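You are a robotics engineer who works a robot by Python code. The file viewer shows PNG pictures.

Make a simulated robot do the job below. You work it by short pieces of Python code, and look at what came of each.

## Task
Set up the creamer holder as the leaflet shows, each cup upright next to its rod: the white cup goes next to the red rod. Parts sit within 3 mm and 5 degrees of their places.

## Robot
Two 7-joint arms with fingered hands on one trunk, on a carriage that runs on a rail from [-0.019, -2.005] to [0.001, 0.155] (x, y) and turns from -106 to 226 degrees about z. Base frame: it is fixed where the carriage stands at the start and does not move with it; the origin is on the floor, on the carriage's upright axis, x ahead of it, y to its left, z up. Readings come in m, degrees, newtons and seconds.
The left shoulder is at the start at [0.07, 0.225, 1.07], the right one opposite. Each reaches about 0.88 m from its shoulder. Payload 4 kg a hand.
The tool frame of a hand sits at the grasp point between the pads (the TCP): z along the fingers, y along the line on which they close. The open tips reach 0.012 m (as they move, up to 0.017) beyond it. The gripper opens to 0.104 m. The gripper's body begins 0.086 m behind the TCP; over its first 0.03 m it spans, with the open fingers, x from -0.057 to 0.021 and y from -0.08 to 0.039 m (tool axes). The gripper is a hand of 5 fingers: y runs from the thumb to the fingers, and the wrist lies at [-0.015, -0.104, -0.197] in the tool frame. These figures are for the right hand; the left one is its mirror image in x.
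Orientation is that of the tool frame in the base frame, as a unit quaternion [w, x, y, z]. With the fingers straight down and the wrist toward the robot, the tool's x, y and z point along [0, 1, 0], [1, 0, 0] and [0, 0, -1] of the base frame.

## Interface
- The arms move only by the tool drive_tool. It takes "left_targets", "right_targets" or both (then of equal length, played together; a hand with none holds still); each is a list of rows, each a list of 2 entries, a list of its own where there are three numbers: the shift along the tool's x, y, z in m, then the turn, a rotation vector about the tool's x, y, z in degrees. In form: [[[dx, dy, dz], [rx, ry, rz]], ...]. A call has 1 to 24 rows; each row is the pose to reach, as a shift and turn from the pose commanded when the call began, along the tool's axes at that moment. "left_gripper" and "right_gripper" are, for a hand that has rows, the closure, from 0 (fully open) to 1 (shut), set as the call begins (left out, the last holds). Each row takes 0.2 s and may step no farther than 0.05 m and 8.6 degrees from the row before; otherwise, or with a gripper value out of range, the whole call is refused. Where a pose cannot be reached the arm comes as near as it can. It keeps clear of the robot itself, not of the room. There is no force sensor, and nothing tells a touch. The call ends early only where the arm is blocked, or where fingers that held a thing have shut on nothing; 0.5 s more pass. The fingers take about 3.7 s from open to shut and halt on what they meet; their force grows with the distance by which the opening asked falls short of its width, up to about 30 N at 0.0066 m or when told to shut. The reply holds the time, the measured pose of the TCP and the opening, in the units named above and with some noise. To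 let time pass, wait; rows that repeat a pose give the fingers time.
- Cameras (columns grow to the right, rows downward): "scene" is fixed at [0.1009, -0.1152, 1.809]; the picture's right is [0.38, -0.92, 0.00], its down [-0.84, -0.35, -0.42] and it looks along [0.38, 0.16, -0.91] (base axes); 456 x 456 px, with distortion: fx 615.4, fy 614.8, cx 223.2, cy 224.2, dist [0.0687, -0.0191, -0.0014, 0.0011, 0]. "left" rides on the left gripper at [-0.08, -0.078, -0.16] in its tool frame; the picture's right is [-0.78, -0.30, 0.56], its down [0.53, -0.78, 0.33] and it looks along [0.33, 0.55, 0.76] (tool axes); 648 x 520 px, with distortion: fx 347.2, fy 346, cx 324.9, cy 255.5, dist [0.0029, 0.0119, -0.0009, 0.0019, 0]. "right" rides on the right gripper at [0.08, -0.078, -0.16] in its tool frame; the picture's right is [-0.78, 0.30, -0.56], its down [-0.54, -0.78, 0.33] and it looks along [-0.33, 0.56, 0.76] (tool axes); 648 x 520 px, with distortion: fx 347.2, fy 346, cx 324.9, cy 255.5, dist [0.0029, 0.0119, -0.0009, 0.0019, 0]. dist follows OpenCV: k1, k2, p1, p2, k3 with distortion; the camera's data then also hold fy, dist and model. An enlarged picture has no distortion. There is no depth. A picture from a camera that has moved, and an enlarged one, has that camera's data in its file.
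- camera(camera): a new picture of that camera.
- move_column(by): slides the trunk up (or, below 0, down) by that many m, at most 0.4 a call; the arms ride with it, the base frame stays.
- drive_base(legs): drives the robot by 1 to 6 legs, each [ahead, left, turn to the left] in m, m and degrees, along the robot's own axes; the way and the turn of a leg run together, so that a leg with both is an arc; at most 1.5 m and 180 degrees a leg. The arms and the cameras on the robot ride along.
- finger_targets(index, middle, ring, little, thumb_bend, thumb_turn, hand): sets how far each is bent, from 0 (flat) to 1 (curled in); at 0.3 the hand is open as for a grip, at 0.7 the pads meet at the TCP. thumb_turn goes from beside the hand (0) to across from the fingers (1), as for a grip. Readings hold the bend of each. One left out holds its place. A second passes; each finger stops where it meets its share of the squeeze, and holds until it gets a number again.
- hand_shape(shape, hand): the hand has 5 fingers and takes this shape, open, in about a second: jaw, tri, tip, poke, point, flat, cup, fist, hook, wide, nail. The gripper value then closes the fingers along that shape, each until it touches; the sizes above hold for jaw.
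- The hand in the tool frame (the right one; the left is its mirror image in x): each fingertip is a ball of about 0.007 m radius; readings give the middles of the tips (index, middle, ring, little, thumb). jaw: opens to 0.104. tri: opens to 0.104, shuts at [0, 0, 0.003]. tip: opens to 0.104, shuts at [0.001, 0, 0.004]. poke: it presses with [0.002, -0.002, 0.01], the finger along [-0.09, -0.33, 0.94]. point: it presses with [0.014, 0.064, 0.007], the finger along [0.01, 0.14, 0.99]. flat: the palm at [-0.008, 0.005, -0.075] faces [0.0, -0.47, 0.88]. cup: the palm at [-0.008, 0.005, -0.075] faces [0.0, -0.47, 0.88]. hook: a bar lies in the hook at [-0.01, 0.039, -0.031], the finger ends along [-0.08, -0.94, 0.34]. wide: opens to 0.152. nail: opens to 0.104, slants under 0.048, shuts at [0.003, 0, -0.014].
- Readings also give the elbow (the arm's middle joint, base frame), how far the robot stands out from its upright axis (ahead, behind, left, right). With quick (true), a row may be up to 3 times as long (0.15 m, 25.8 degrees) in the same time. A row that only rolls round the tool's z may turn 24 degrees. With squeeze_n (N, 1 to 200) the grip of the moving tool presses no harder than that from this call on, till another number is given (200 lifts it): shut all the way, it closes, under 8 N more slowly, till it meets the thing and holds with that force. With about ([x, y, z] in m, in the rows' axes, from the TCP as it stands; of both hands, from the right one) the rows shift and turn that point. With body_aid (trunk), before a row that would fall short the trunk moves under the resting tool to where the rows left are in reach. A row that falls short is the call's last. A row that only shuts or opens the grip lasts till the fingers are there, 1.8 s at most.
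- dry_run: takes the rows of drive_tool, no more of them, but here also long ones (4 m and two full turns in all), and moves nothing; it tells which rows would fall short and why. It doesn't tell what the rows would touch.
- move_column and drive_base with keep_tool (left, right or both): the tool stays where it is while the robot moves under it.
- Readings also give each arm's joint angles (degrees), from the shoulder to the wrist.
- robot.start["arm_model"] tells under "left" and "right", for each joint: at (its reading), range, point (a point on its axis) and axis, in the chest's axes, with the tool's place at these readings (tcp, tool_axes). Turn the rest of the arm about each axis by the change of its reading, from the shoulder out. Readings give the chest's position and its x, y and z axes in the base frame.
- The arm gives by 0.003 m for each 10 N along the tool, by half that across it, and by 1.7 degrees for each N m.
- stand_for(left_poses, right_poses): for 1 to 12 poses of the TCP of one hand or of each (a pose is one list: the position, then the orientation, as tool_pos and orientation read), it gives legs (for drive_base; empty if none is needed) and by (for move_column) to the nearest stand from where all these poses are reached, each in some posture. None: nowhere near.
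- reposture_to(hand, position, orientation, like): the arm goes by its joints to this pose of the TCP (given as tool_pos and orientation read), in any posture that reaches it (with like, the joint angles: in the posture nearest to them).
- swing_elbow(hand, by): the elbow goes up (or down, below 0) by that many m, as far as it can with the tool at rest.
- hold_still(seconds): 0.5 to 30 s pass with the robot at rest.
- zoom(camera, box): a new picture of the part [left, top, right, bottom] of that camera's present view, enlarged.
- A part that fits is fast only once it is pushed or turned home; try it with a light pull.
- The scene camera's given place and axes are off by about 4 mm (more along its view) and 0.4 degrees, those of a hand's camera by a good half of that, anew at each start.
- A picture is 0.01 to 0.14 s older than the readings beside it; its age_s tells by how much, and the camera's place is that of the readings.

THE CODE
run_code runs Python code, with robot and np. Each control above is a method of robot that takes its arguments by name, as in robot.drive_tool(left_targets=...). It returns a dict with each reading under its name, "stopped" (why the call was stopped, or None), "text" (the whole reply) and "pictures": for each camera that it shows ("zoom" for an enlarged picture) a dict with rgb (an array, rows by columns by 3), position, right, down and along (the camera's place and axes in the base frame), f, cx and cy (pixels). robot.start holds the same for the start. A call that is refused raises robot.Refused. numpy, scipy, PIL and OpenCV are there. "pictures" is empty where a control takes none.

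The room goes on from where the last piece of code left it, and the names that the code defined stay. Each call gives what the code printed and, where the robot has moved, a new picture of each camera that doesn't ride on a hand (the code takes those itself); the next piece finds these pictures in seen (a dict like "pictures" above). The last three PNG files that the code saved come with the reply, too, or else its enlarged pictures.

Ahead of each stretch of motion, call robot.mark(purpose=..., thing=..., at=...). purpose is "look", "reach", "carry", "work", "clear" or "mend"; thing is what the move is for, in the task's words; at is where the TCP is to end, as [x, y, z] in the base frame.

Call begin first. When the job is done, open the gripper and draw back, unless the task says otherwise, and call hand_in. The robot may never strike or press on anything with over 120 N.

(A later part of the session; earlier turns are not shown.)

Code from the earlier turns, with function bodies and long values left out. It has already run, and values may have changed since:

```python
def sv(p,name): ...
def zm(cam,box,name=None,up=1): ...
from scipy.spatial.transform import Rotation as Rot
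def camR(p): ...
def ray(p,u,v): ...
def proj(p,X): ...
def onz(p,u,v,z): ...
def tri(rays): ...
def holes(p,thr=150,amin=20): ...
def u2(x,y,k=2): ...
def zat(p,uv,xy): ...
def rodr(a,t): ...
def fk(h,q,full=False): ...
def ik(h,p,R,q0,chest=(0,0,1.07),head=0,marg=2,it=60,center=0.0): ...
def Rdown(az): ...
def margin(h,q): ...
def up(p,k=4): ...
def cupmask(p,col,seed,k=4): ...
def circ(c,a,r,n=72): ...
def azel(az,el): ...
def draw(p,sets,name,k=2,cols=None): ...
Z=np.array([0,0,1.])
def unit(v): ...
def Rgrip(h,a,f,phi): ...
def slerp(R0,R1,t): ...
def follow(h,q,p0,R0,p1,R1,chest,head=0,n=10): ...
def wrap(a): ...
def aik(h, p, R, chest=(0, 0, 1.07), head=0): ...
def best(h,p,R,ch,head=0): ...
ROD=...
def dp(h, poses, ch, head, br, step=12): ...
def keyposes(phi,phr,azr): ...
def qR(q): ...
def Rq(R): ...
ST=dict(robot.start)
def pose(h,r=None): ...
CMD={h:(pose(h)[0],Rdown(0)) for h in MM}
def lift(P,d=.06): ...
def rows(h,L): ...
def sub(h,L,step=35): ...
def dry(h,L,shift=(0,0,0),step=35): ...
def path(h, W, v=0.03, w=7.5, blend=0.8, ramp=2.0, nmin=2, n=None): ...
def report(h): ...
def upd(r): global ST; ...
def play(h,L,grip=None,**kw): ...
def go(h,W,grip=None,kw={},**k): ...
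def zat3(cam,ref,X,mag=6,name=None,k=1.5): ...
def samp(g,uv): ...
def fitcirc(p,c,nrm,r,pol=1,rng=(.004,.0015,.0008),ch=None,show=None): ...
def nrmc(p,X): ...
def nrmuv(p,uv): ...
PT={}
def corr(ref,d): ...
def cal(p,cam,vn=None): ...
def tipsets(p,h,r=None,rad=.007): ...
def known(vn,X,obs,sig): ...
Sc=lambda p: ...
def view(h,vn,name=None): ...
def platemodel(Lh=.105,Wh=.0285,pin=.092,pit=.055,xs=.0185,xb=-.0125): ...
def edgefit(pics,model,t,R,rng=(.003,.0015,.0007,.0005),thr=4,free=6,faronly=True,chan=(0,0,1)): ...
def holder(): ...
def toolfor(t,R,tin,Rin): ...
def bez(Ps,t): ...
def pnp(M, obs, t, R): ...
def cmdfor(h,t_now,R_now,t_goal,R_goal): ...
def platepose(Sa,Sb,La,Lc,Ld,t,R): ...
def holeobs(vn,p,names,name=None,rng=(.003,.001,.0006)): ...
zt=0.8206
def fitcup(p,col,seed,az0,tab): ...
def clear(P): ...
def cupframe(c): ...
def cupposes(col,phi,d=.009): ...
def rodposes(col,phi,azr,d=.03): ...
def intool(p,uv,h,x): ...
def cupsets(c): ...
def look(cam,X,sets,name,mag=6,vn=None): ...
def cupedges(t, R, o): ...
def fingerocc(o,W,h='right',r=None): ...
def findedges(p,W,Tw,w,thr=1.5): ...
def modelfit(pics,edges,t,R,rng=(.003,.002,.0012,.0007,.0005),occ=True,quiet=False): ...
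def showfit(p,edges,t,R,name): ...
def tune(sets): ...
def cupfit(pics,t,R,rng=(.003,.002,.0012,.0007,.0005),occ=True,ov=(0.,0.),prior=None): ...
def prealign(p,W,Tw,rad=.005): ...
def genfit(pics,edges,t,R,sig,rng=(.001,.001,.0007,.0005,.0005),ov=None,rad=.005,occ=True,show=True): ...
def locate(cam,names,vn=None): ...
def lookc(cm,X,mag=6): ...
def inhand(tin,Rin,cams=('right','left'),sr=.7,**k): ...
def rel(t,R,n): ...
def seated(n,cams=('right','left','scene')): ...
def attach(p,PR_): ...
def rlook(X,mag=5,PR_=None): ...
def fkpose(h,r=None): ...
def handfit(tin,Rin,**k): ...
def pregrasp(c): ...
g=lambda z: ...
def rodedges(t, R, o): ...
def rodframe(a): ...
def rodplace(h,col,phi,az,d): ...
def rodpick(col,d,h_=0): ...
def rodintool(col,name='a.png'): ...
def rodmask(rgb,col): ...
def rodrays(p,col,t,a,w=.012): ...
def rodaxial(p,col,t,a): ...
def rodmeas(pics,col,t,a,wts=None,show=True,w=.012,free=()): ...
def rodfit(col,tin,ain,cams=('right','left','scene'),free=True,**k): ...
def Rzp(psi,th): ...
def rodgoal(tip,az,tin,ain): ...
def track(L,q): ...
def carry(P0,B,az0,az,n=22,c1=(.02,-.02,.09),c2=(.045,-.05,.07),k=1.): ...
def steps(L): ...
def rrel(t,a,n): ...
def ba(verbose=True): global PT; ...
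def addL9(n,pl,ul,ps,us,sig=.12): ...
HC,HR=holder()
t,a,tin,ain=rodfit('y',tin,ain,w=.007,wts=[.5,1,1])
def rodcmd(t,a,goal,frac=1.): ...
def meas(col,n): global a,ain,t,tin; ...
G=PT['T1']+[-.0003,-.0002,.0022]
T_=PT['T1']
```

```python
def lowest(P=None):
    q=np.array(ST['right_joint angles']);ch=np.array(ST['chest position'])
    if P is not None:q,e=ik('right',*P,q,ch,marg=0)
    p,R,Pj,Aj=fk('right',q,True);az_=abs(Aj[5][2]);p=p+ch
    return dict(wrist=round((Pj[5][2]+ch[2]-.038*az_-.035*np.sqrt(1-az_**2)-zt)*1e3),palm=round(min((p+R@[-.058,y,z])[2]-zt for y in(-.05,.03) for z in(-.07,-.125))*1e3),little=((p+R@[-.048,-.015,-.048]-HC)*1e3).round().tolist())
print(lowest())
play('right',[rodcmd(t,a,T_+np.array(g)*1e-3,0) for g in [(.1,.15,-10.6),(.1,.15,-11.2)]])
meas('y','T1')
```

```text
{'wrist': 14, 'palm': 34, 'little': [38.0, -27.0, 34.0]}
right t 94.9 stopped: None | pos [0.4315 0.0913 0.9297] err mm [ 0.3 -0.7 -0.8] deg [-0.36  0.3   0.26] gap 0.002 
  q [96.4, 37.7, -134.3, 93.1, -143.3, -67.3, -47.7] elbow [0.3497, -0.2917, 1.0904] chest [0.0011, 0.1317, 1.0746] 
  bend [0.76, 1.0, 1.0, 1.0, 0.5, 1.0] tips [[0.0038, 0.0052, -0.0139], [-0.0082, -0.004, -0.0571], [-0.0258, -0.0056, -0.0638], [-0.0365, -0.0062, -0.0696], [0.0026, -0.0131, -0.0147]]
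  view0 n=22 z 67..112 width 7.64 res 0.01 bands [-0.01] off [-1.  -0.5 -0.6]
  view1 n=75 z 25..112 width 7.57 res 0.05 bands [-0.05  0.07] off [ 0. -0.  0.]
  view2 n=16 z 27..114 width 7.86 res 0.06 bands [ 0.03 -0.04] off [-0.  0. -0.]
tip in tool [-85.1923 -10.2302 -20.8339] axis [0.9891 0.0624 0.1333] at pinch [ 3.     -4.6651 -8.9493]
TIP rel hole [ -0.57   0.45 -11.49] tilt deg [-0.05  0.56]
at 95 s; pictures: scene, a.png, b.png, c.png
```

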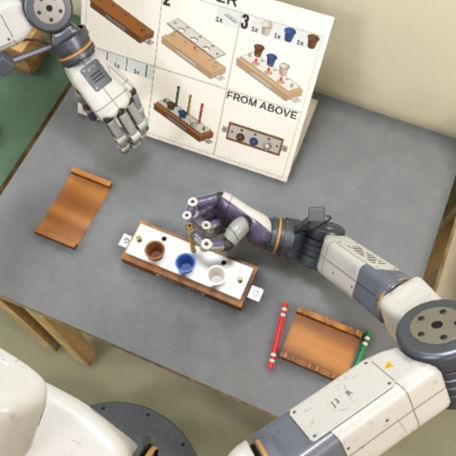

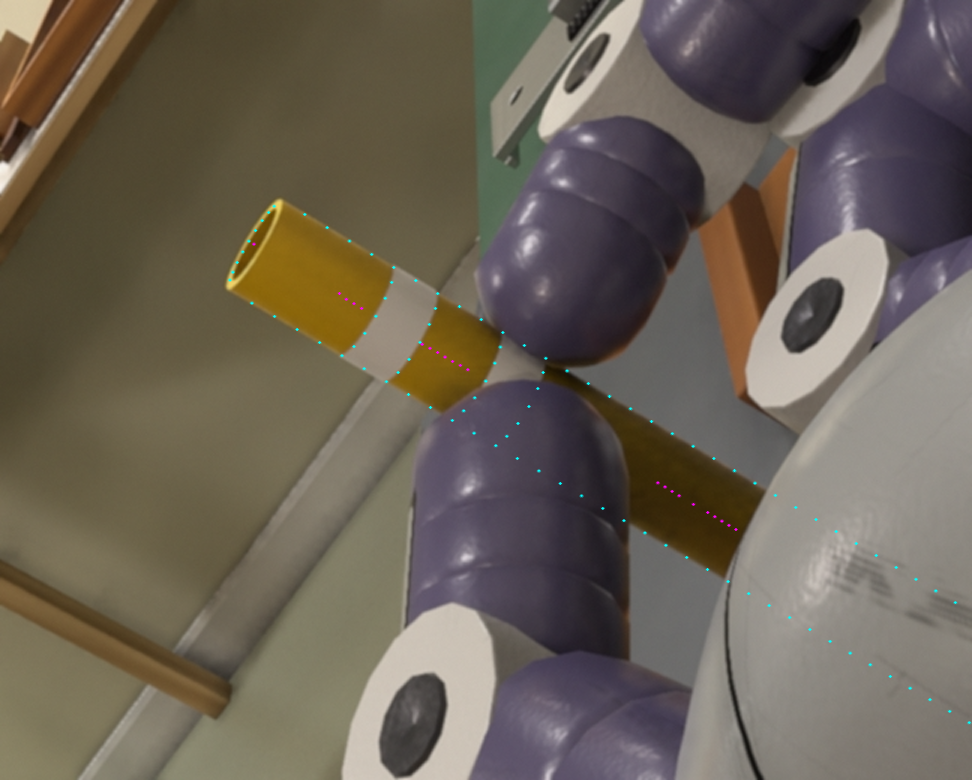

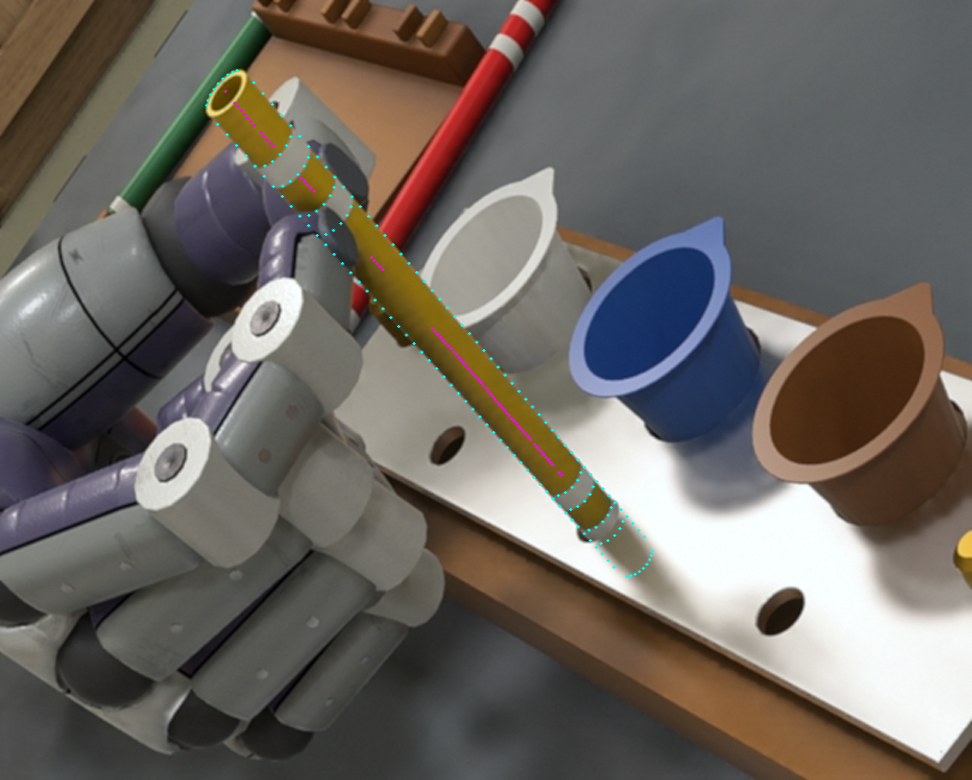

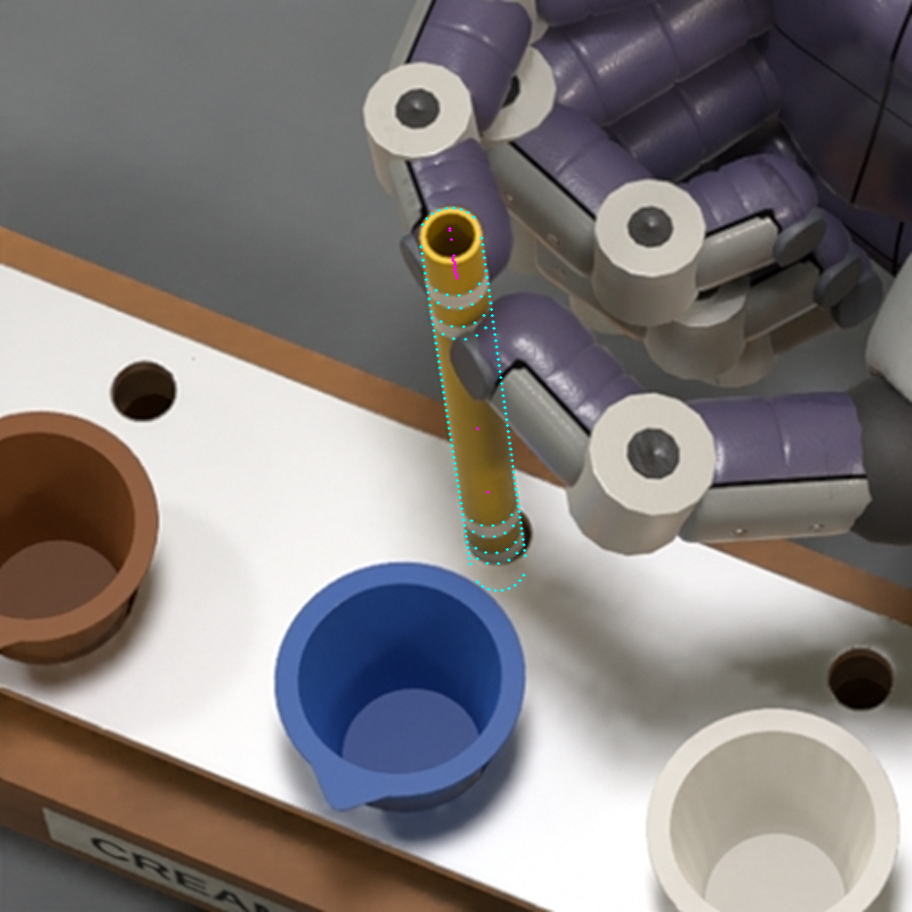

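```python
meas('y','T1')
print(lowest())
print(ST.keys())
```

```text
  view0 n=22 z 67..112 width 7.63 res 0.01 bands [-0.01] off [-1.  -0.5 -0.7]
  view1 n=73 z 25..110 width 7.57 res 0.05 bands [-0.04  0.03] off [-0.  0. -0.]
  view2 n=11 z 89..115 width 7.64 res 0.05 bands [-0.01  0.03] off [ 0. -0.  0.]
tip in tool [-85.2094 -10.3033 -20.8942] axis [0.989 0.063 0.134] at pinch [ 3.     -4.6798 -8.9444]
TIP rel hole [ -0.57   0.36 -11.52] tilt deg [-0.06  0.61]
{'wrist': 13, 'palm': 33, 'little': [38.0, -25.0, 33.0]}
dict_keys(['stopped', 'text', 'time_s', 'left_tool_pos', 'left_orientation', 'left_finger_gap', 'left_shape', 'left_bend', 'left_fingertips', 'left_joint angles', 'left_elbow', 'right_tool_pos', 'right_orientation', 'right_finger_gap', 'right_shape', 'right_bend', 'right_fingertips', 'right_joint angles', 'right_elbow', 'trunk travel left (down, up)', 'robot x, y, heading', 'stands out', 'chest position', 'chest axes', 'pictures', 'arm_model', "left joints allow a turn about the tool's z of", "right joints allow a turn about the tool's z of"])
at 95 s; pictures: a.png, b.png, c.png
```

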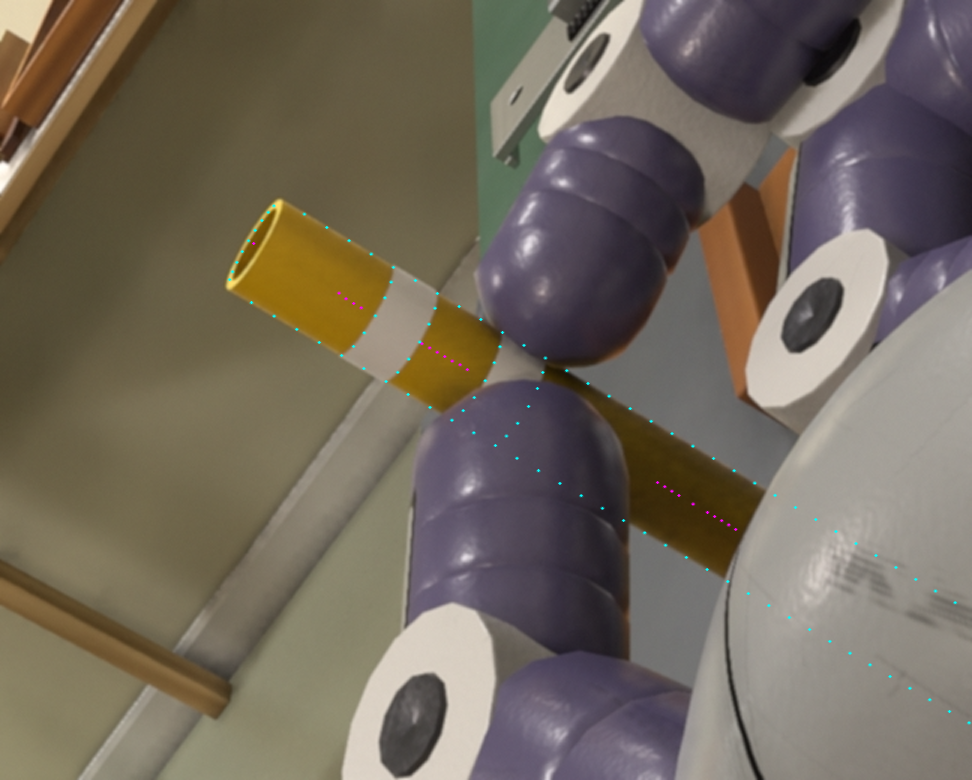

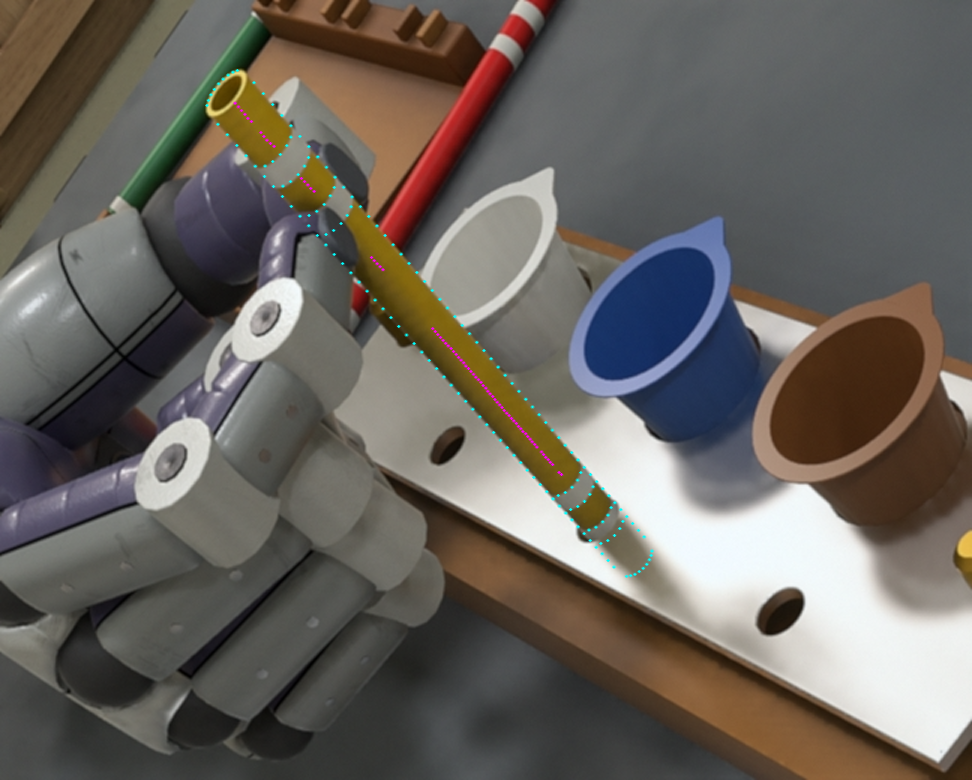

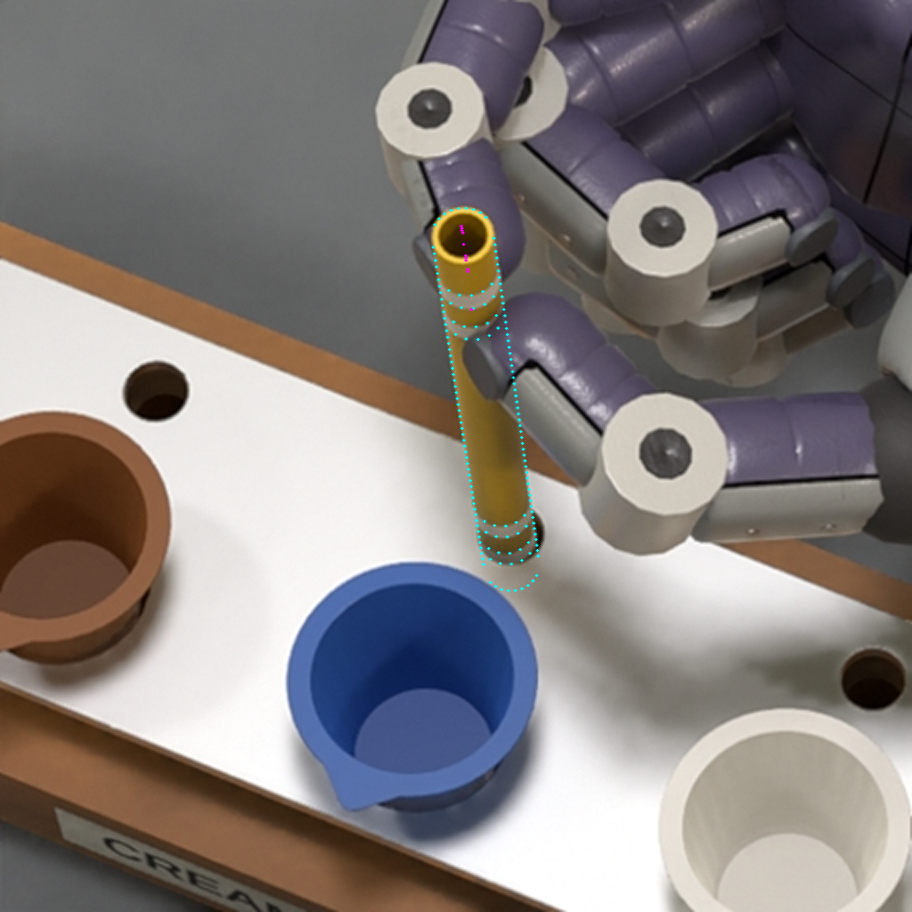

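```python
p,R=CMD['right']
robot.mark(purpose='carry',thing='yellow rod',at=(p+[.0006,-.0005,-.008]).tolist())
d=np.array([.0006,-.0005,0])
play('right',[(p+d,R),(p+d,R),(p+d+[0,0,-.001],R),(p+d+[0,0,-.002],R),(p+d+[0,0,-.003],R)])
meas('y','T1');print(lowest())
```

```text
right t 96.1 stopped: None | pos [0.4327 0.092  0.927 ] err mm [ 0.9  0.5 -0.5] deg [-0.36  0.3   0.26] gap 0.0005 
  q [96.0, 37.5, -134.2, 92.6, -143.4, -67.5, -47.7] elbow [0.3457, -0.2887, 1.0908] chest [0.0012, 0.1317, 1.0746] 
  bend [0.76, 1.0, 1.0, 1.0, 0.5, 1.0] tips [[0.0038, 0.0052, -0.0139], [-0.0082, -0.004, -0.0571], [-0.0258, -0.0056, -0.0638], [-0.0365, -0.0062, -0.0696], [0.0025, -0.0121, -0.014]]
  view0 n=22 z 67..112 width 7.64 res 0.01 bands [0.] off [-0.5 -0.2  0.1]
  view1 n=67 z 16..112 width 7.55 res 0.04 bands [-0.09  0.08] off [0. 0. 0.]
  view2 n=14 z 100..114 width 7.80 res 0.05 bands [-0.03  0.02] off [-0. -0. -0.]
tip in tool [-84.7302 -10.0412 -20.6674] axis [0.9874 0.0737 0.14  ] at pinch [ 3.     -3.4892 -8.2324]
TIP rel hole [  0.05   0.14 -14.  ] tilt deg [0.07 1.31]
{'wrist': 11, 'palm': 31, 'little': [39.0, -25.0, 30.0]}
at 96 s; pictures: scene, a.png, b.png, c.png
```

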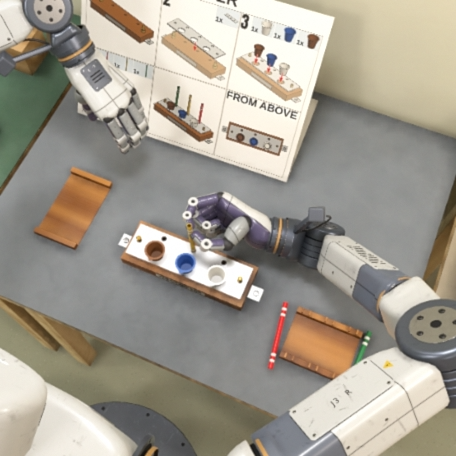

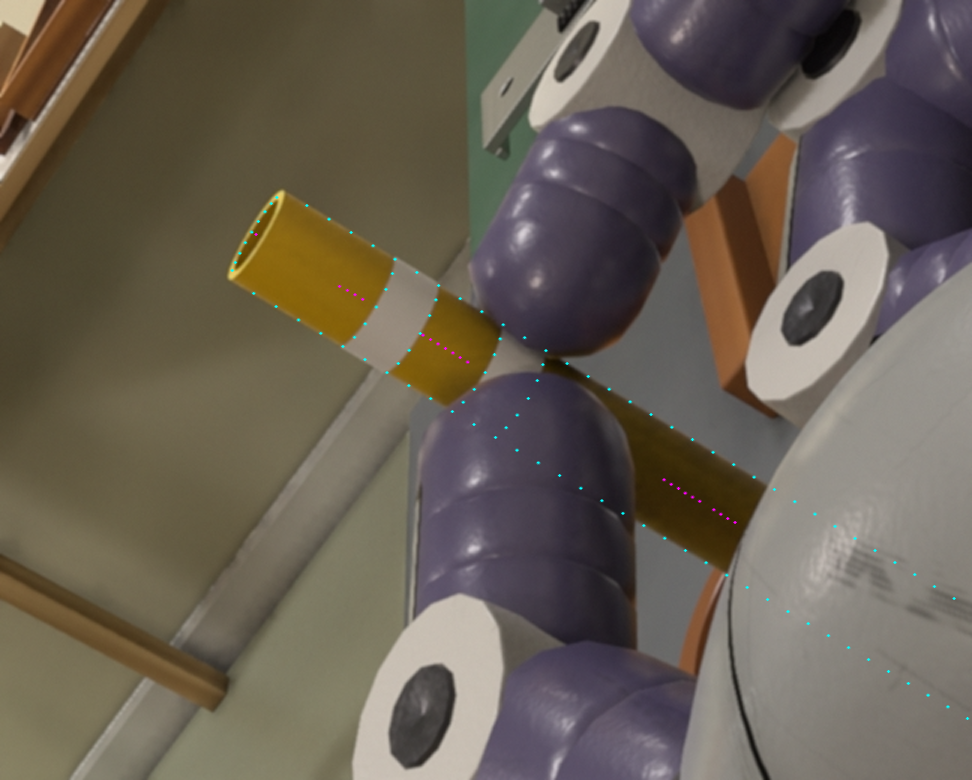

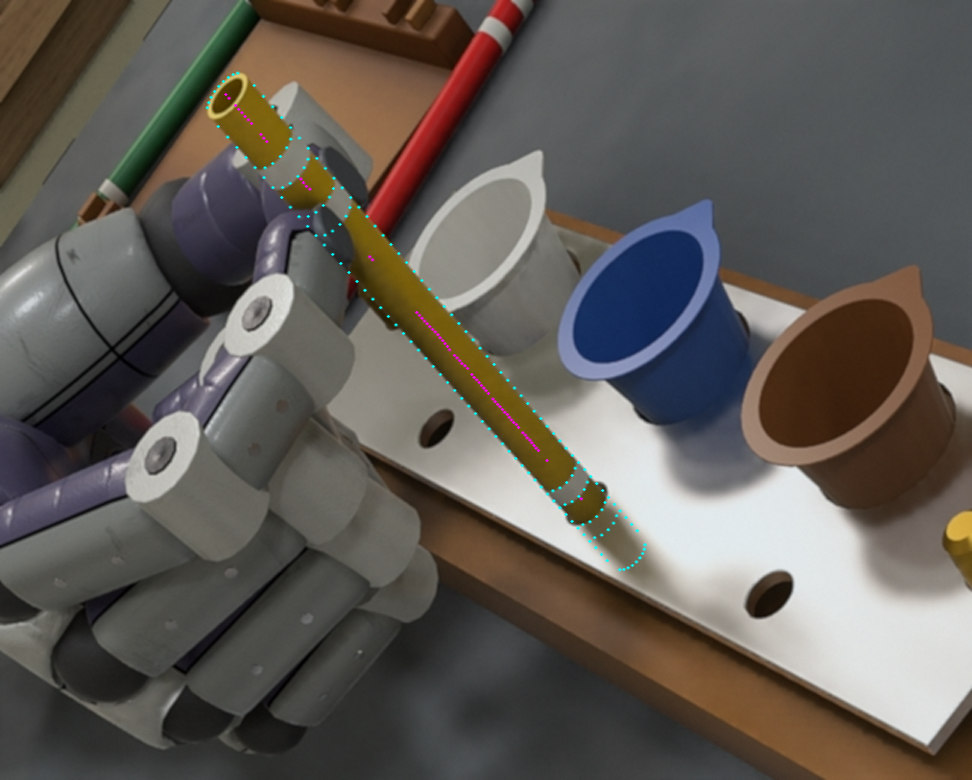

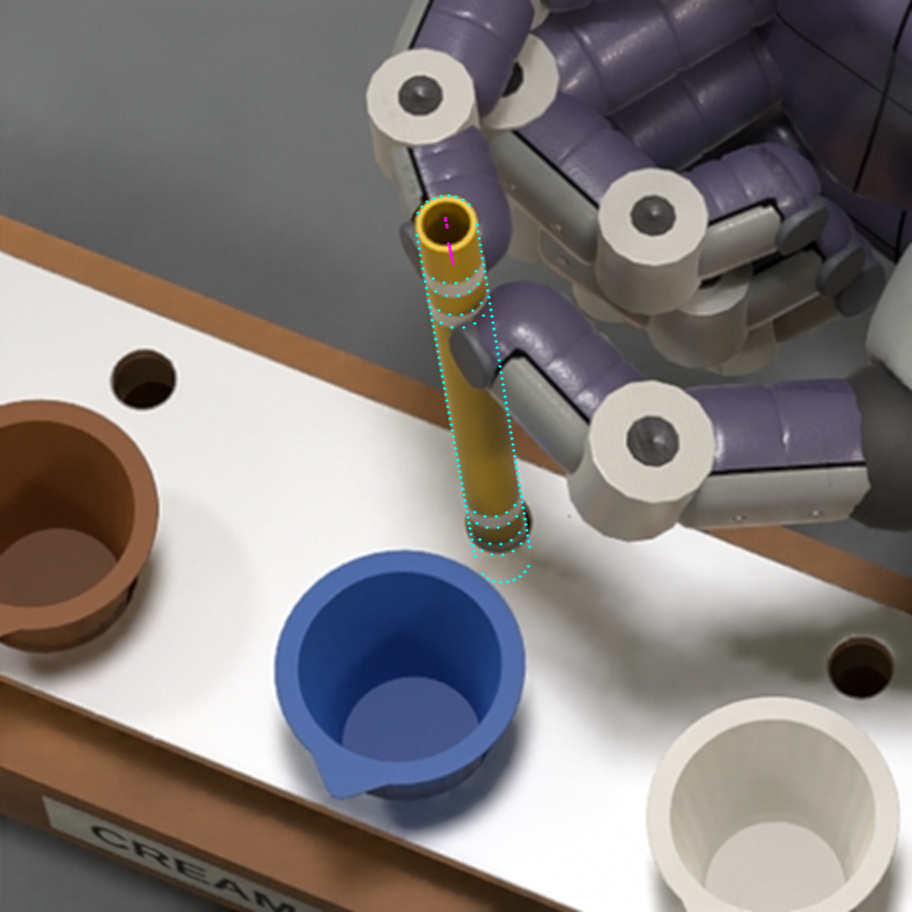

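```python
def sink(dxy,dz,pitch,n=8):
    p,R=CMD['right'];c=tin+ain*(.003-tin[0])/ain[0];cw=p+R@c;L=[]
    for u in np.arange(1,n+1)/n:
        Rn=R@Rot.from_rotvec([0,np.radians(pitch*u),0]).as_matrix()
        L.append((cw+np.r_[np.array(dxy)*min(1,2.5*u),dz*u]-Rn@c,Rn))
    return L
for s in (4.5,-4.5):
    L=sink([-.0001,-.0016],-.015,s);print(s,lowest(L[-1]),L[-1][1][:,2])
```

```text
4.5 {'wrist': -19, 'palm': 8, 'little': [35.0, -24.0, 13.0]} [-0.7566  0.6213  0.2038]
-4.5 {'wrist': 10, 'palm': 25, 'little': [42.0, -30.0, 18.0]} [-0.7663  0.6407  0.0484]
at 96 s; pictures: none, as the robot has not moved
```

```python
L=sink([-.0001,-.0016],-.015,-4.8)
robot.mark(purpose='carry',thing='yellow rod',at=L[-1][0].tolist())
t0=t.copy()
play('right',L)
Pc,Rc=CMD['right'];tin=Rc.T@(PT['T1']+[0,0,-.029]-Pc);ain=Rc.T@Z
meas('y','T1');print(lowest())
```

```text
right t 98.0 stopped: None | pos [0.4321 0.09   0.9106] err mm [ 0.2  0.2 -1.2] deg [ 0.14 -0.    0.37] gap 0.0006 
  q [96.2, 37.6, -134.8, 92.0, -145.8, -65.9, -49.9] elbow [0.3485, -0.2885, 1.0871] chest [0.0009, 0.1317, 1.0747] 
  bend [0.76, 1.0, 1.0, 1.0, 0.5, 1.0] tips [[0.0038, 0.0052, -0.0139], [-0.0082, -0.004, -0.0571], [-0.0258, -0.0056, -0.0638], [-0.0365, -0.0062, -0.0696], [0.0016, -0.012, -0.0135]]
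  view0 n=24 z 65..112 width 7.64 res 0.02 bands [0.01] off [-0.6 -0.1  0.3]
  view1 n=68 z 30..112 width 7.51 res 0.04 bands [-0.01] off [-0.  0. -0.]
  view2 n=11 z 100..114 width 7.72 res 0.05 bands [0.02] off [ 0. -0.  0.]
tip in tool [-84.4793  -8.9638 -12.9375] axis [0.9973 0.0547 0.0485] at pinch [ 3.     -4.1674 -8.6791]
TIP rel hole [  0.38  -0.48 -27.95] tilt deg [-0.27  0.16]
{'wrist': 10, 'palm': 25, 'little': [43.0, -30.0, 18.0]}
at 98 s; pictures: scene, a.png, b.png, c.png
```

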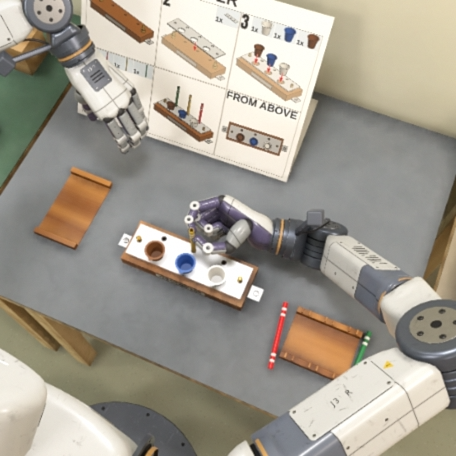

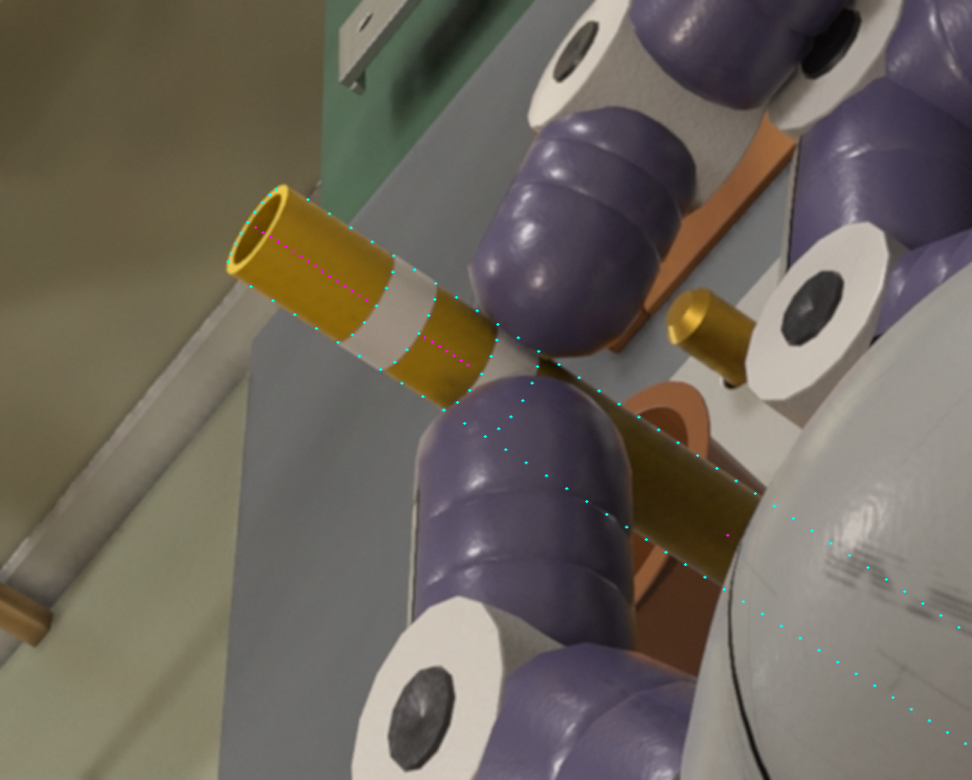

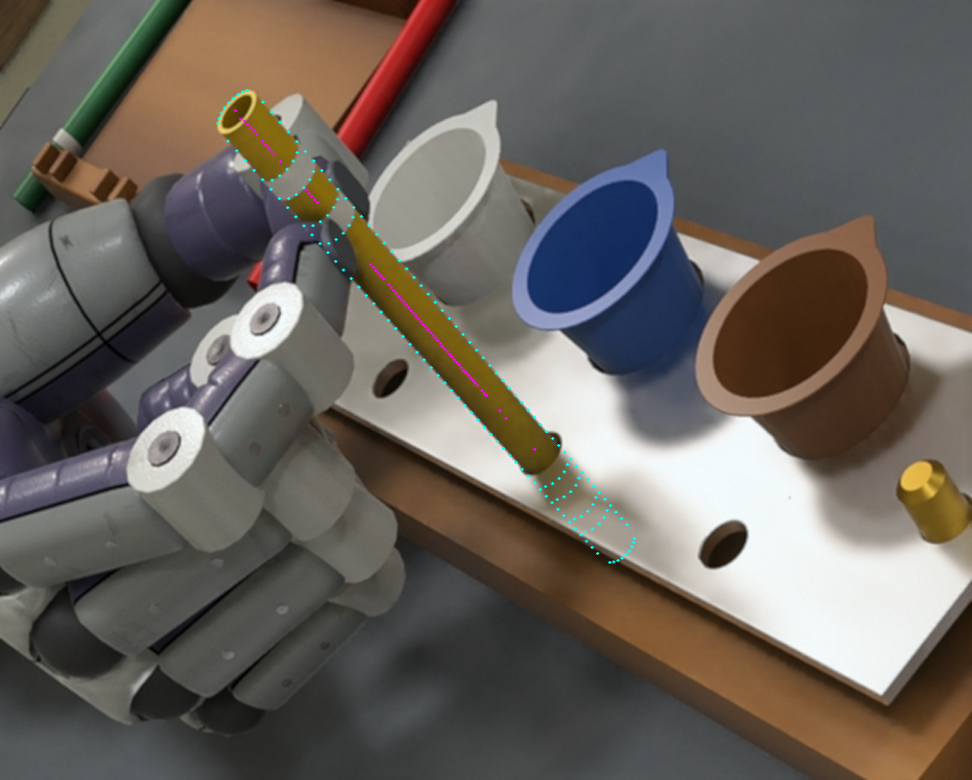

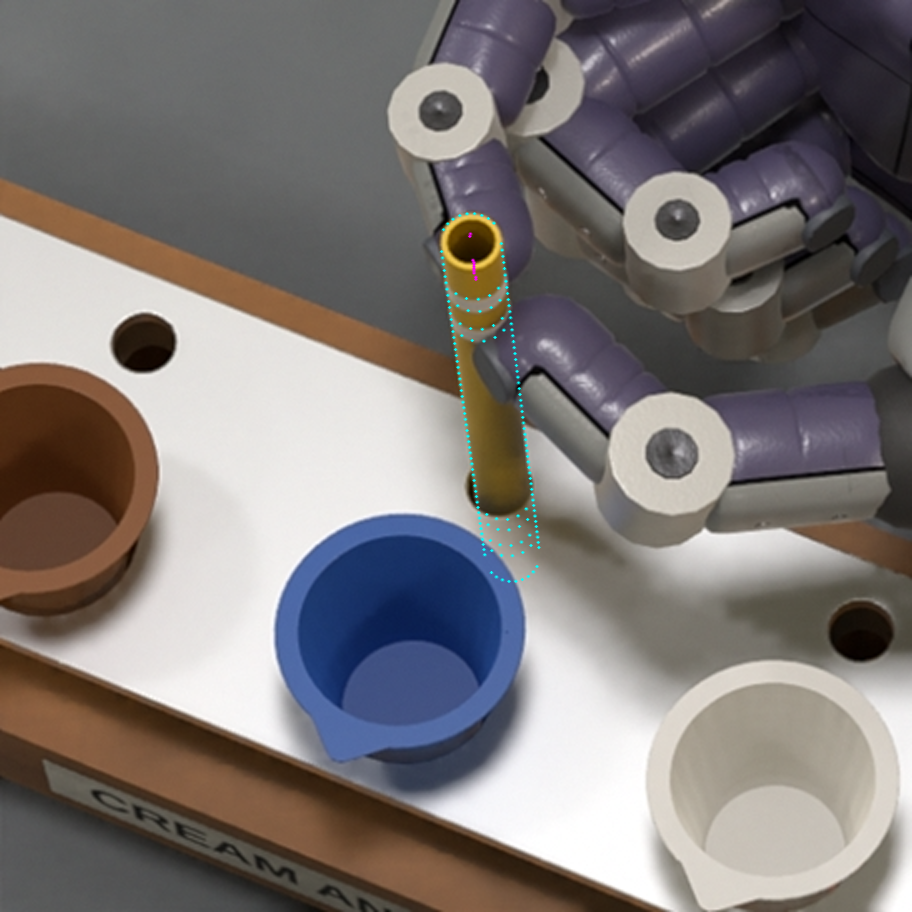

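```python
L=sink([.0001,.0001],-.003,-1,n=3)
robot.mark(purpose='work',thing='yellow rod',at=L[-1][0].tolist())
play('right',L)
Pc,Rc=CMD['right'];tin=Rc.T@(PT['T1']+[0,0,-.029]-Pc);ain=Rc.T@Z
meas('y','T1');print(lowest())
```

```text
right t 99.0 stopped: None | pos [0.4318 0.0889 0.9084] err mm [-0.2 -1.  -0.3] deg [-0.1   0.22  0.4 ] gap 0.0009 
  q [96.6, 37.6, -135.2, 92.1, -146.3, -65.3, -49.9] elbow [0.3482, -0.2908, 1.092] chest [0.001, 0.1317, 1.0746] 
  bend [0.76, 1.0, 1.0, 1.0, 0.5, 1.0] tips [[0.0038, 0.0052, -0.0139], [-0.0082, -0.004, -0.0571], [-0.0258, -0.0056, -0.0638], [-0.0365, -0.0062, -0.0696], [0.0032, -0.0133, -0.0153]]
  view0 n=24 z 67..112 width 7.58 res 0.03 bands [0.] off [-1.  -0.2  0.1]
  view1 n=56 z 37..111 width 7.50 res 0.03 bands [ 0.03 -0.02] off [ 0. -0.  0.]
  view2 n=9 z 23..104 width 8.01 res 0.05 bands [-0.03] off [-0.  0. -0.]
tip in tool [-81.7084  -7.9235 -10.6989] axis [0.9991 0.0358 0.022 ] at pinch [ 3.     -4.8851 -8.8295]
TIP rel hole [  0.56   0.7  -28.04] tilt deg [-0.56 -1.  ]
{'wrist': 11, 'palm': 24, 'little': [43.0, -31.0, 16.0]}
at 99 s; pictures: scene, a.png, b.png, c.png
```

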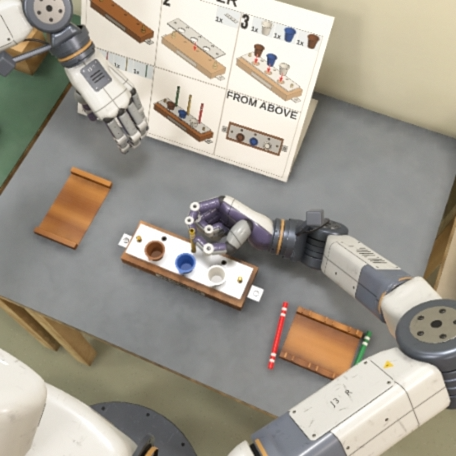

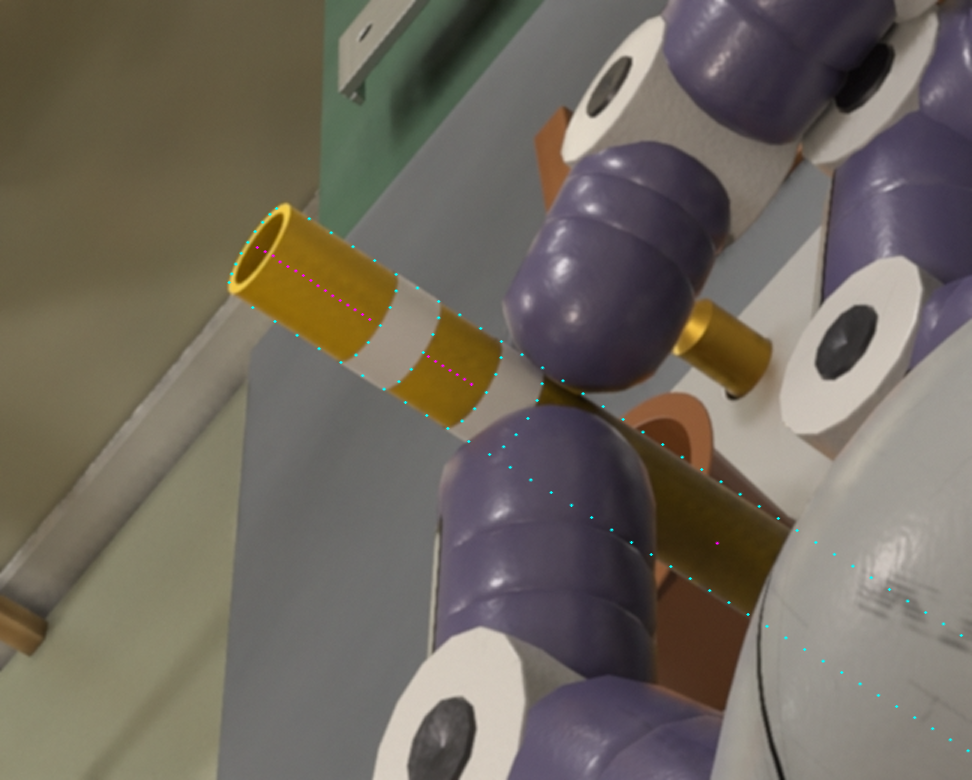

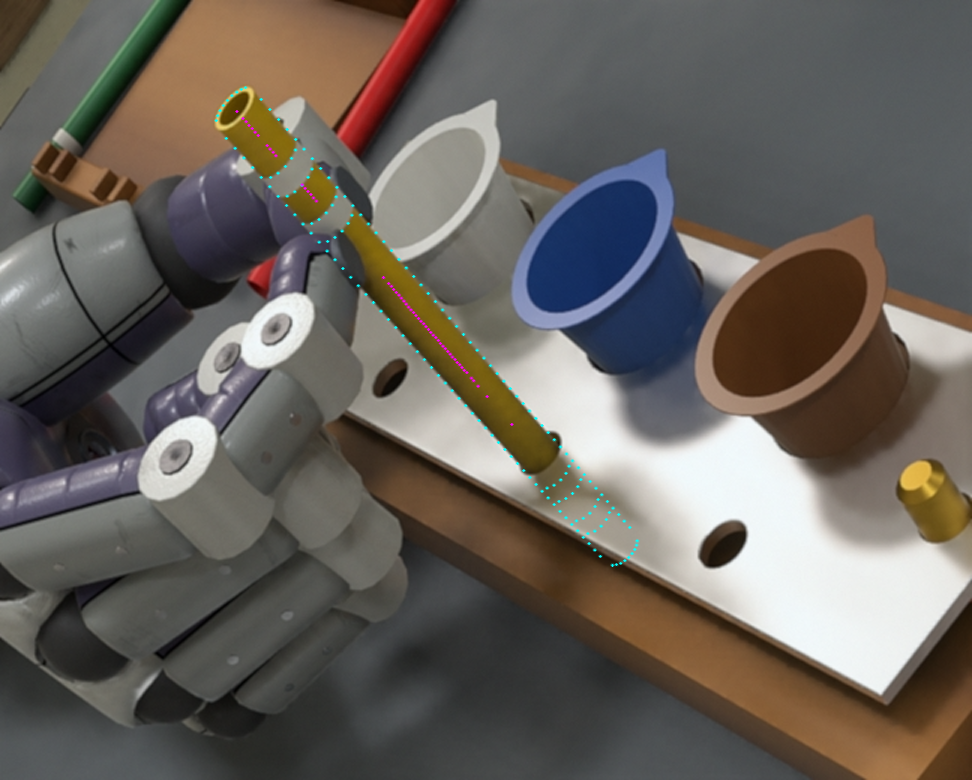

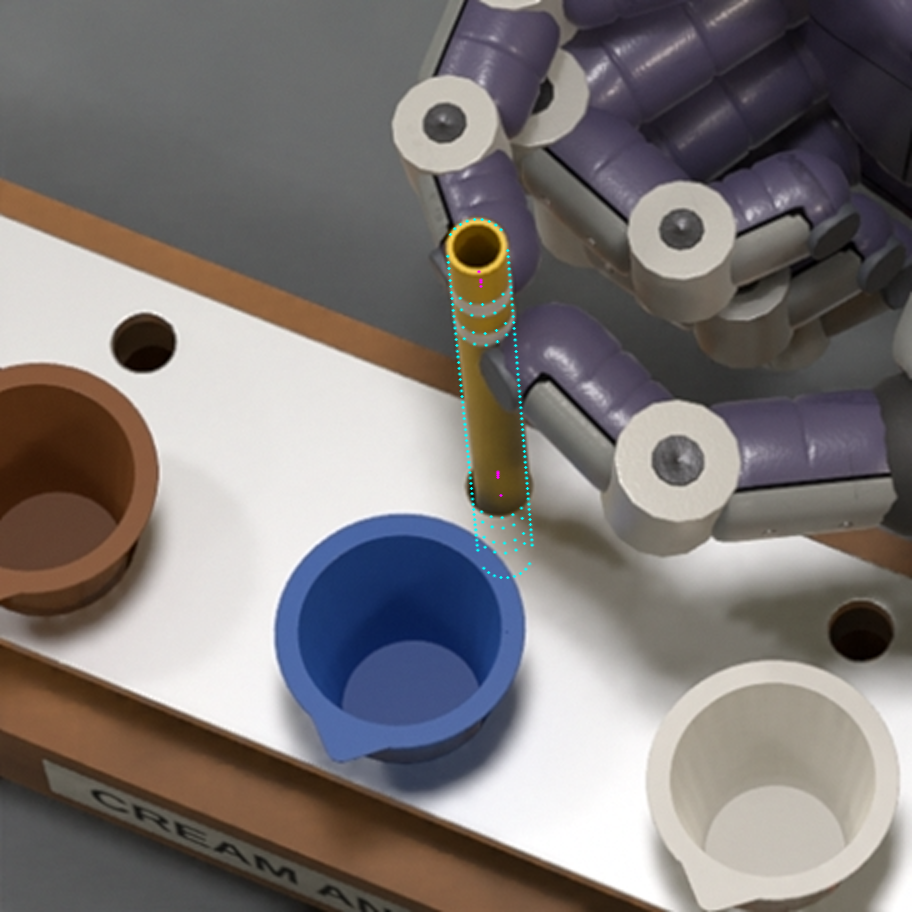

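```python
STAND={'y':PT['T1']}
HP=[(np.array(c),r) for c,r in [([.004,.02,-.012],.010),([.002,-.02,-.012],.010),([.005,.035,-.025],.012),([.003,-.035,-.035],.013),([.005,.035,-.055],.013),([0,-.04,-.07],.018),([-.012,.02,-.04],.013),([-.03,.015,-.045],.013),([-.045,.008,-.052],.013),([0,-.045,-.10],.025)]]
def rodgap(P,held=None):
    p,R=P;out={}
    for n,T in STAND.items():
        def d(X):
            z=np.clip(X[2],T[2],T[2]+.084);return np.linalg.norm(X-[T[0],T[1],z])-.004
        out[n]=round(min(d(p+R@c)-r for c,r in HP)*1e3)
        if held is not None:out[n+'_rod']=round(min(d(p+R@(held[0]+s*held[1]))-.004 for s in np.linspace(0,.112,15))*1e3)
    return out
def back(B,A,az,az0,n=24,c1=(.035,-.02,.09),c2=(.055,-.05,.07),k=.92):
    D0=Rzp(az0,90).T@A[1];D1=Rzp(az,0).T@B[1];L=[]
    for u in 1-np.arange(1,n+1)/n:
        s_=np.clip((u*n-1)/(n-2),0,1);s_=.8*s_+.2*(3*s_**2-2*s_**3)
        uu=.6*u+.4*(3*u*u-2*u**3)
        L.append((bez([A[0],A[0]+[0,0,.035],A[0]+c1,B[0]+c2,B[0]+B[1]@[.016,-.008,-.026],B[0]],uu),Rzp(az0+(az-az0)*s_,90*(1-s_**k))@slerp(D0,D1,s_)))
    return L
print(ROD)
A=rodpick('r',.030);Apre=lift(A,.006)
az0=np.degrees(np.arctan2(*(ROD['r'][0]-ROD['r'][1])[1::-1]));print(az0)
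L=back(CMD['right'],Apre,140,az0)
print(steps(L))
for P in L:print(P[0].round(3),rodgap(P),clear(P))
track(L,np.array(ST['right_joint angles']))
print(robot.dry_run(right_targets=rows('right',L))['text'])
```

```text
{'y': (array([ 0.5063, -0.0521,  0.8243]), array([ 0.3958, -0.0706,  0.8243])), 'r': (array([ 0.4192, -0.0919,  0.8243]), array([ 0.3082, -0.1063,  0.8243])), 'g': (array([ 0.4254, -0.234 ,  0.8243]), array([ 0.3137, -0.2268,  0.8243]))}
7.38436938022414
(np.float64(8.081714980342046), np.float64(0.017747374513532675))
[0.434 0.087 0.911] {'y': 4} {'wrist': (75, 4), 'flange': (106, 24), 'cam': (163, 135), 'palm1': (141, 60), 'palm2': (121, 28), 'thb': (177, 65), 'kn1': (150, 33), 'kn2': (162, 50), 'kn3': (171, 67)}
[0.437 0.083 0.914] {'y': 8} {'wrist': (95, 19), 'flange': (118, 34), 'cam': (183, 148), 'palm1': (147, 67), 'palm2': (124, 35), 'thb': (183, 71), 'kn1': (150, 38), 'kn2': (162, 55), 'kn3': (171, 72)}
[0.44  0.078 0.918] {'y': 11} {'wrist': (117, 34), 'flange': (132, 46), 'cam': (204, 161), 'palm1': (153, 76), 'palm2': (129, 43), 'thb': (189, 78), 'kn1': (150, 44), 'kn2': (162, 61), 'kn3': (172, 78)}
[0.443 0.072 0.922] {'y': 16} {'wrist': (141, 51), 'flange': (147, 59), 'cam': (227, 175), 'palm1': (160, 84), 'palm2': (135, 52), 'thb': (197, 86), 'kn1': (151, 51), 'kn2': (163, 67), 'kn3': (173, 84)}
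[0.446 0.064 0.926] {'y': 22} {'wrist': (167, 68), 'flange': (164, 72), 'cam': (250, 190), 'palm1': (168, 93), 'palm2': (142, 62), 'thb': (205, 94), 'kn1': (154, 58), 'kn2': (165, 73), 'kn3': (175, 90)}
[0.449 0.055 0.93 ] {'y': 30} {'wrist': (194, 85), 'flange': (182, 85), 'cam': (272, 203), 'palm1': (177, 102), 'palm2': (151, 71), 'thb': (213, 102), 'kn1': (157, 64), 'kn2': (168, 79), 'kn3': (178, 96)}
[0.451 0.044 0.933] {'y': 39} {'wrist': (222, 102), 'flange': (200, 97), 'cam': (294, 216), 'palm1': (186, 110), 'palm2': (161, 79), 'thb': (222, 109), 'kn1': (162, 71), 'kn2': (172, 85), 'kn3': (182, 101)}
[0.452 0.032 0.934] {'y': 49} {'wrist': (250, 117), 'flange': (219, 108), 'cam': (314, 227), 'palm1': (196, 116), 'palm2': (172, 87), 'thb': (231, 115), 'kn1': (168, 76), 'kn2': (177, 89), 'kn3': (186, 104)}
[0.451 0.018 0.934] {'y': 61} {'wrist': (277, 131), 'flange': (238, 117), 'cam': (332, 235), 'palm1': (206, 121), 'palm2': (184, 93), 'thb': (239, 119), 'kn1': (176, 79), 'kn2': (183, 92), 'kn3': (191, 107)}
[0.449 0.003 0.932] {'y': 73} {'wrist': (303, 143), 'flange': (256, 124), 'cam': (347, 241), 'palm1': (216, 124), 'palm2': (196, 97), 'thb': (248, 121), 'kn1': (184, 81), 'kn2': (190, 93), 'kn3': (196, 107)}
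[ 0.445 -0.013  0.928] {'y': 86} {'wrist': (326, 152), 'flange': (272, 130), 'cam': (358, 245), 'palm1': (226, 125), 'palm2': (209, 99), 'thb': (255, 121), 'kn1': (194, 81), 'kn2': (197, 92), 'kn3': (202, 105)}
[ 0.44  -0.029  0.922] {'y': 99} {'wrist': (345, 159), 'flange': (287, 133), 'cam': (366, 245), 'palm1': (235, 123), 'palm2': (222, 100), 'thb': (262, 119), 'kn1': (204, 80), 'kn2': (205, 89), 'kn3': (208, 102)}
[ 0.434 -0.044  0.915] {'y': 112} {'wrist': (361, 164), 'flange': (299, 134), 'cam': (369, 243), 'palm1': (242, 120), 'palm2': (234, 98), 'thb': (267, 115), 'kn1': (214, 76), 'kn2': (213, 85), 'kn3': (214, 96)}
[ 0.427 -0.057  0.906] {'y': 123} {'wrist': (372, 166), 'flange': (308, 133), 'cam': (367, 238), 'palm1': (249, 115), 'palm2': (245, 95), 'thb': (271, 109), 'kn1': (224, 72), 'kn2': (220, 79), 'kn3': (220, 90)}
[ 0.42  -0.069  0.896] {'y': 133} {'wrist': (378, 167), 'flange': (314, 130), 'cam': (361, 231), 'palm1': (253, 109), 'palm2': (254, 91), 'thb': (273, 102), 'kn1': (233, 66), 'kn2': (227, 72), 'kn3': (225, 82)}
[ 0.413 -0.079  0.885] {'y': 141} {'wrist': (379, 166), 'flange': (317, 126), 'cam': (350, 222), 'palm1': (256, 101), 'palm2': (262, 86), 'thb': (273, 94), 'kn1': (242, 60), 'kn2': (234, 65), 'kn3': (229, 73)}
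[ 0.407 -0.086  0.875] {'y': 145} {'wrist': (375, 164), 'flange': (316, 122), 'cam': (336, 212), 'palm1': (256, 94), 'palm2': (267, 81), 'thb': (271, 86), 'kn1': (249, 54), 'kn2': (239, 57), 'kn3': (232, 65)}
[ 0.401 -0.091  0.865] {'y': 145} {'wrist': (367, 161), 'flange': (312, 117), 'cam': (319, 202), 'palm1': (255, 86), 'palm2': (271, 76), 'thb': (267, 78), 'kn1': (255, 48), 'kn2': (243, 50), 'kn3': (234, 56)}
[ 0.396 -0.094  0.855] {'y': 144} {'wrist': (354, 158), 'flange': (305, 112), 'cam': (299, 190), 'palm1': (252, 78), 'palm2': (273, 70), 'thb': (262, 69), 'kn1': (259, 42), 'kn2': (245, 43), 'kn3': (235, 48)}
[ 0.392 -0.096  0.846] {'y': 137} {'wrist': (339, 154), 'flange': (296, 106), 'cam': (277, 179), 'palm1': (248, 70), 'palm2': (272, 65), 'thb': (256, 62), 'kn1': (262, 37), 'kn2': (247, 36), 'kn3': (235, 40)}
[ 0.39  -0.096  0.838] {'y': 129} {'wrist': (320, 150), 'flange': (285, 101), 'cam': (254, 167), 'palm1': (242, 63), 'palm2': (270, 61), 'thb': (248, 55), 'kn1': (263, 33), 'kn2': (247, 31), 'kn3': (234, 33)}
[ 0.388 -0.096  0.831] {'y': 121} {'wrist': (300, 146), 'flange': (272, 97), 'cam': (231, 155), 'palm1': (236, 57), 'palm2': (267, 57), 'thb': (240, 48), 'kn1': (263, 30), 'kn2': (247, 26), 'kn3': (233, 27)}
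[ 0.387 -0.096  0.825] {'y': 114} {'wrist': (278, 141), 'flange': (258, 92), 'cam': (207, 143), 'palm1': (229, 51), 'palm2': (262, 54), 'thb': (231, 42), 'kn1': (262, 27), 'kn2': (245, 22), 'kn3': (230, 22)}
[ 0.387 -0.096  0.82 ] {'y': 114} {'wrist': (276, 137), 'flange': (255, 88), 'cam': (205, 139), 'palm1': (227, 47), 'palm2': (260, 50), 'thb': (228, 38), 'kn1': (260, 23), 'kn2': (243, 18), 'kn3': (228, 18)}
right hand would fall short: row 12, 13, 14, 15, 16, 17, 18, 19, 20, 21, 22, 23, 24 (row 12: joint 4 at its end (1 is at the shoulder); short by 0.005 m and 2.0 degrees; another posture of the arm reaches the last pose; with body_aid the robot looks for a place from which the rows are in reach)
right fingertips at the last pose, as now bent (base frame): [[0.392, -0.101, 0.833], [0.38, -0.095, 0.876], [0.362, -0.095, 0.883], [0.35, -0.096, 0.888], [0.389, -0.084, 0.834]]
at 99 s; pictures: scene
```

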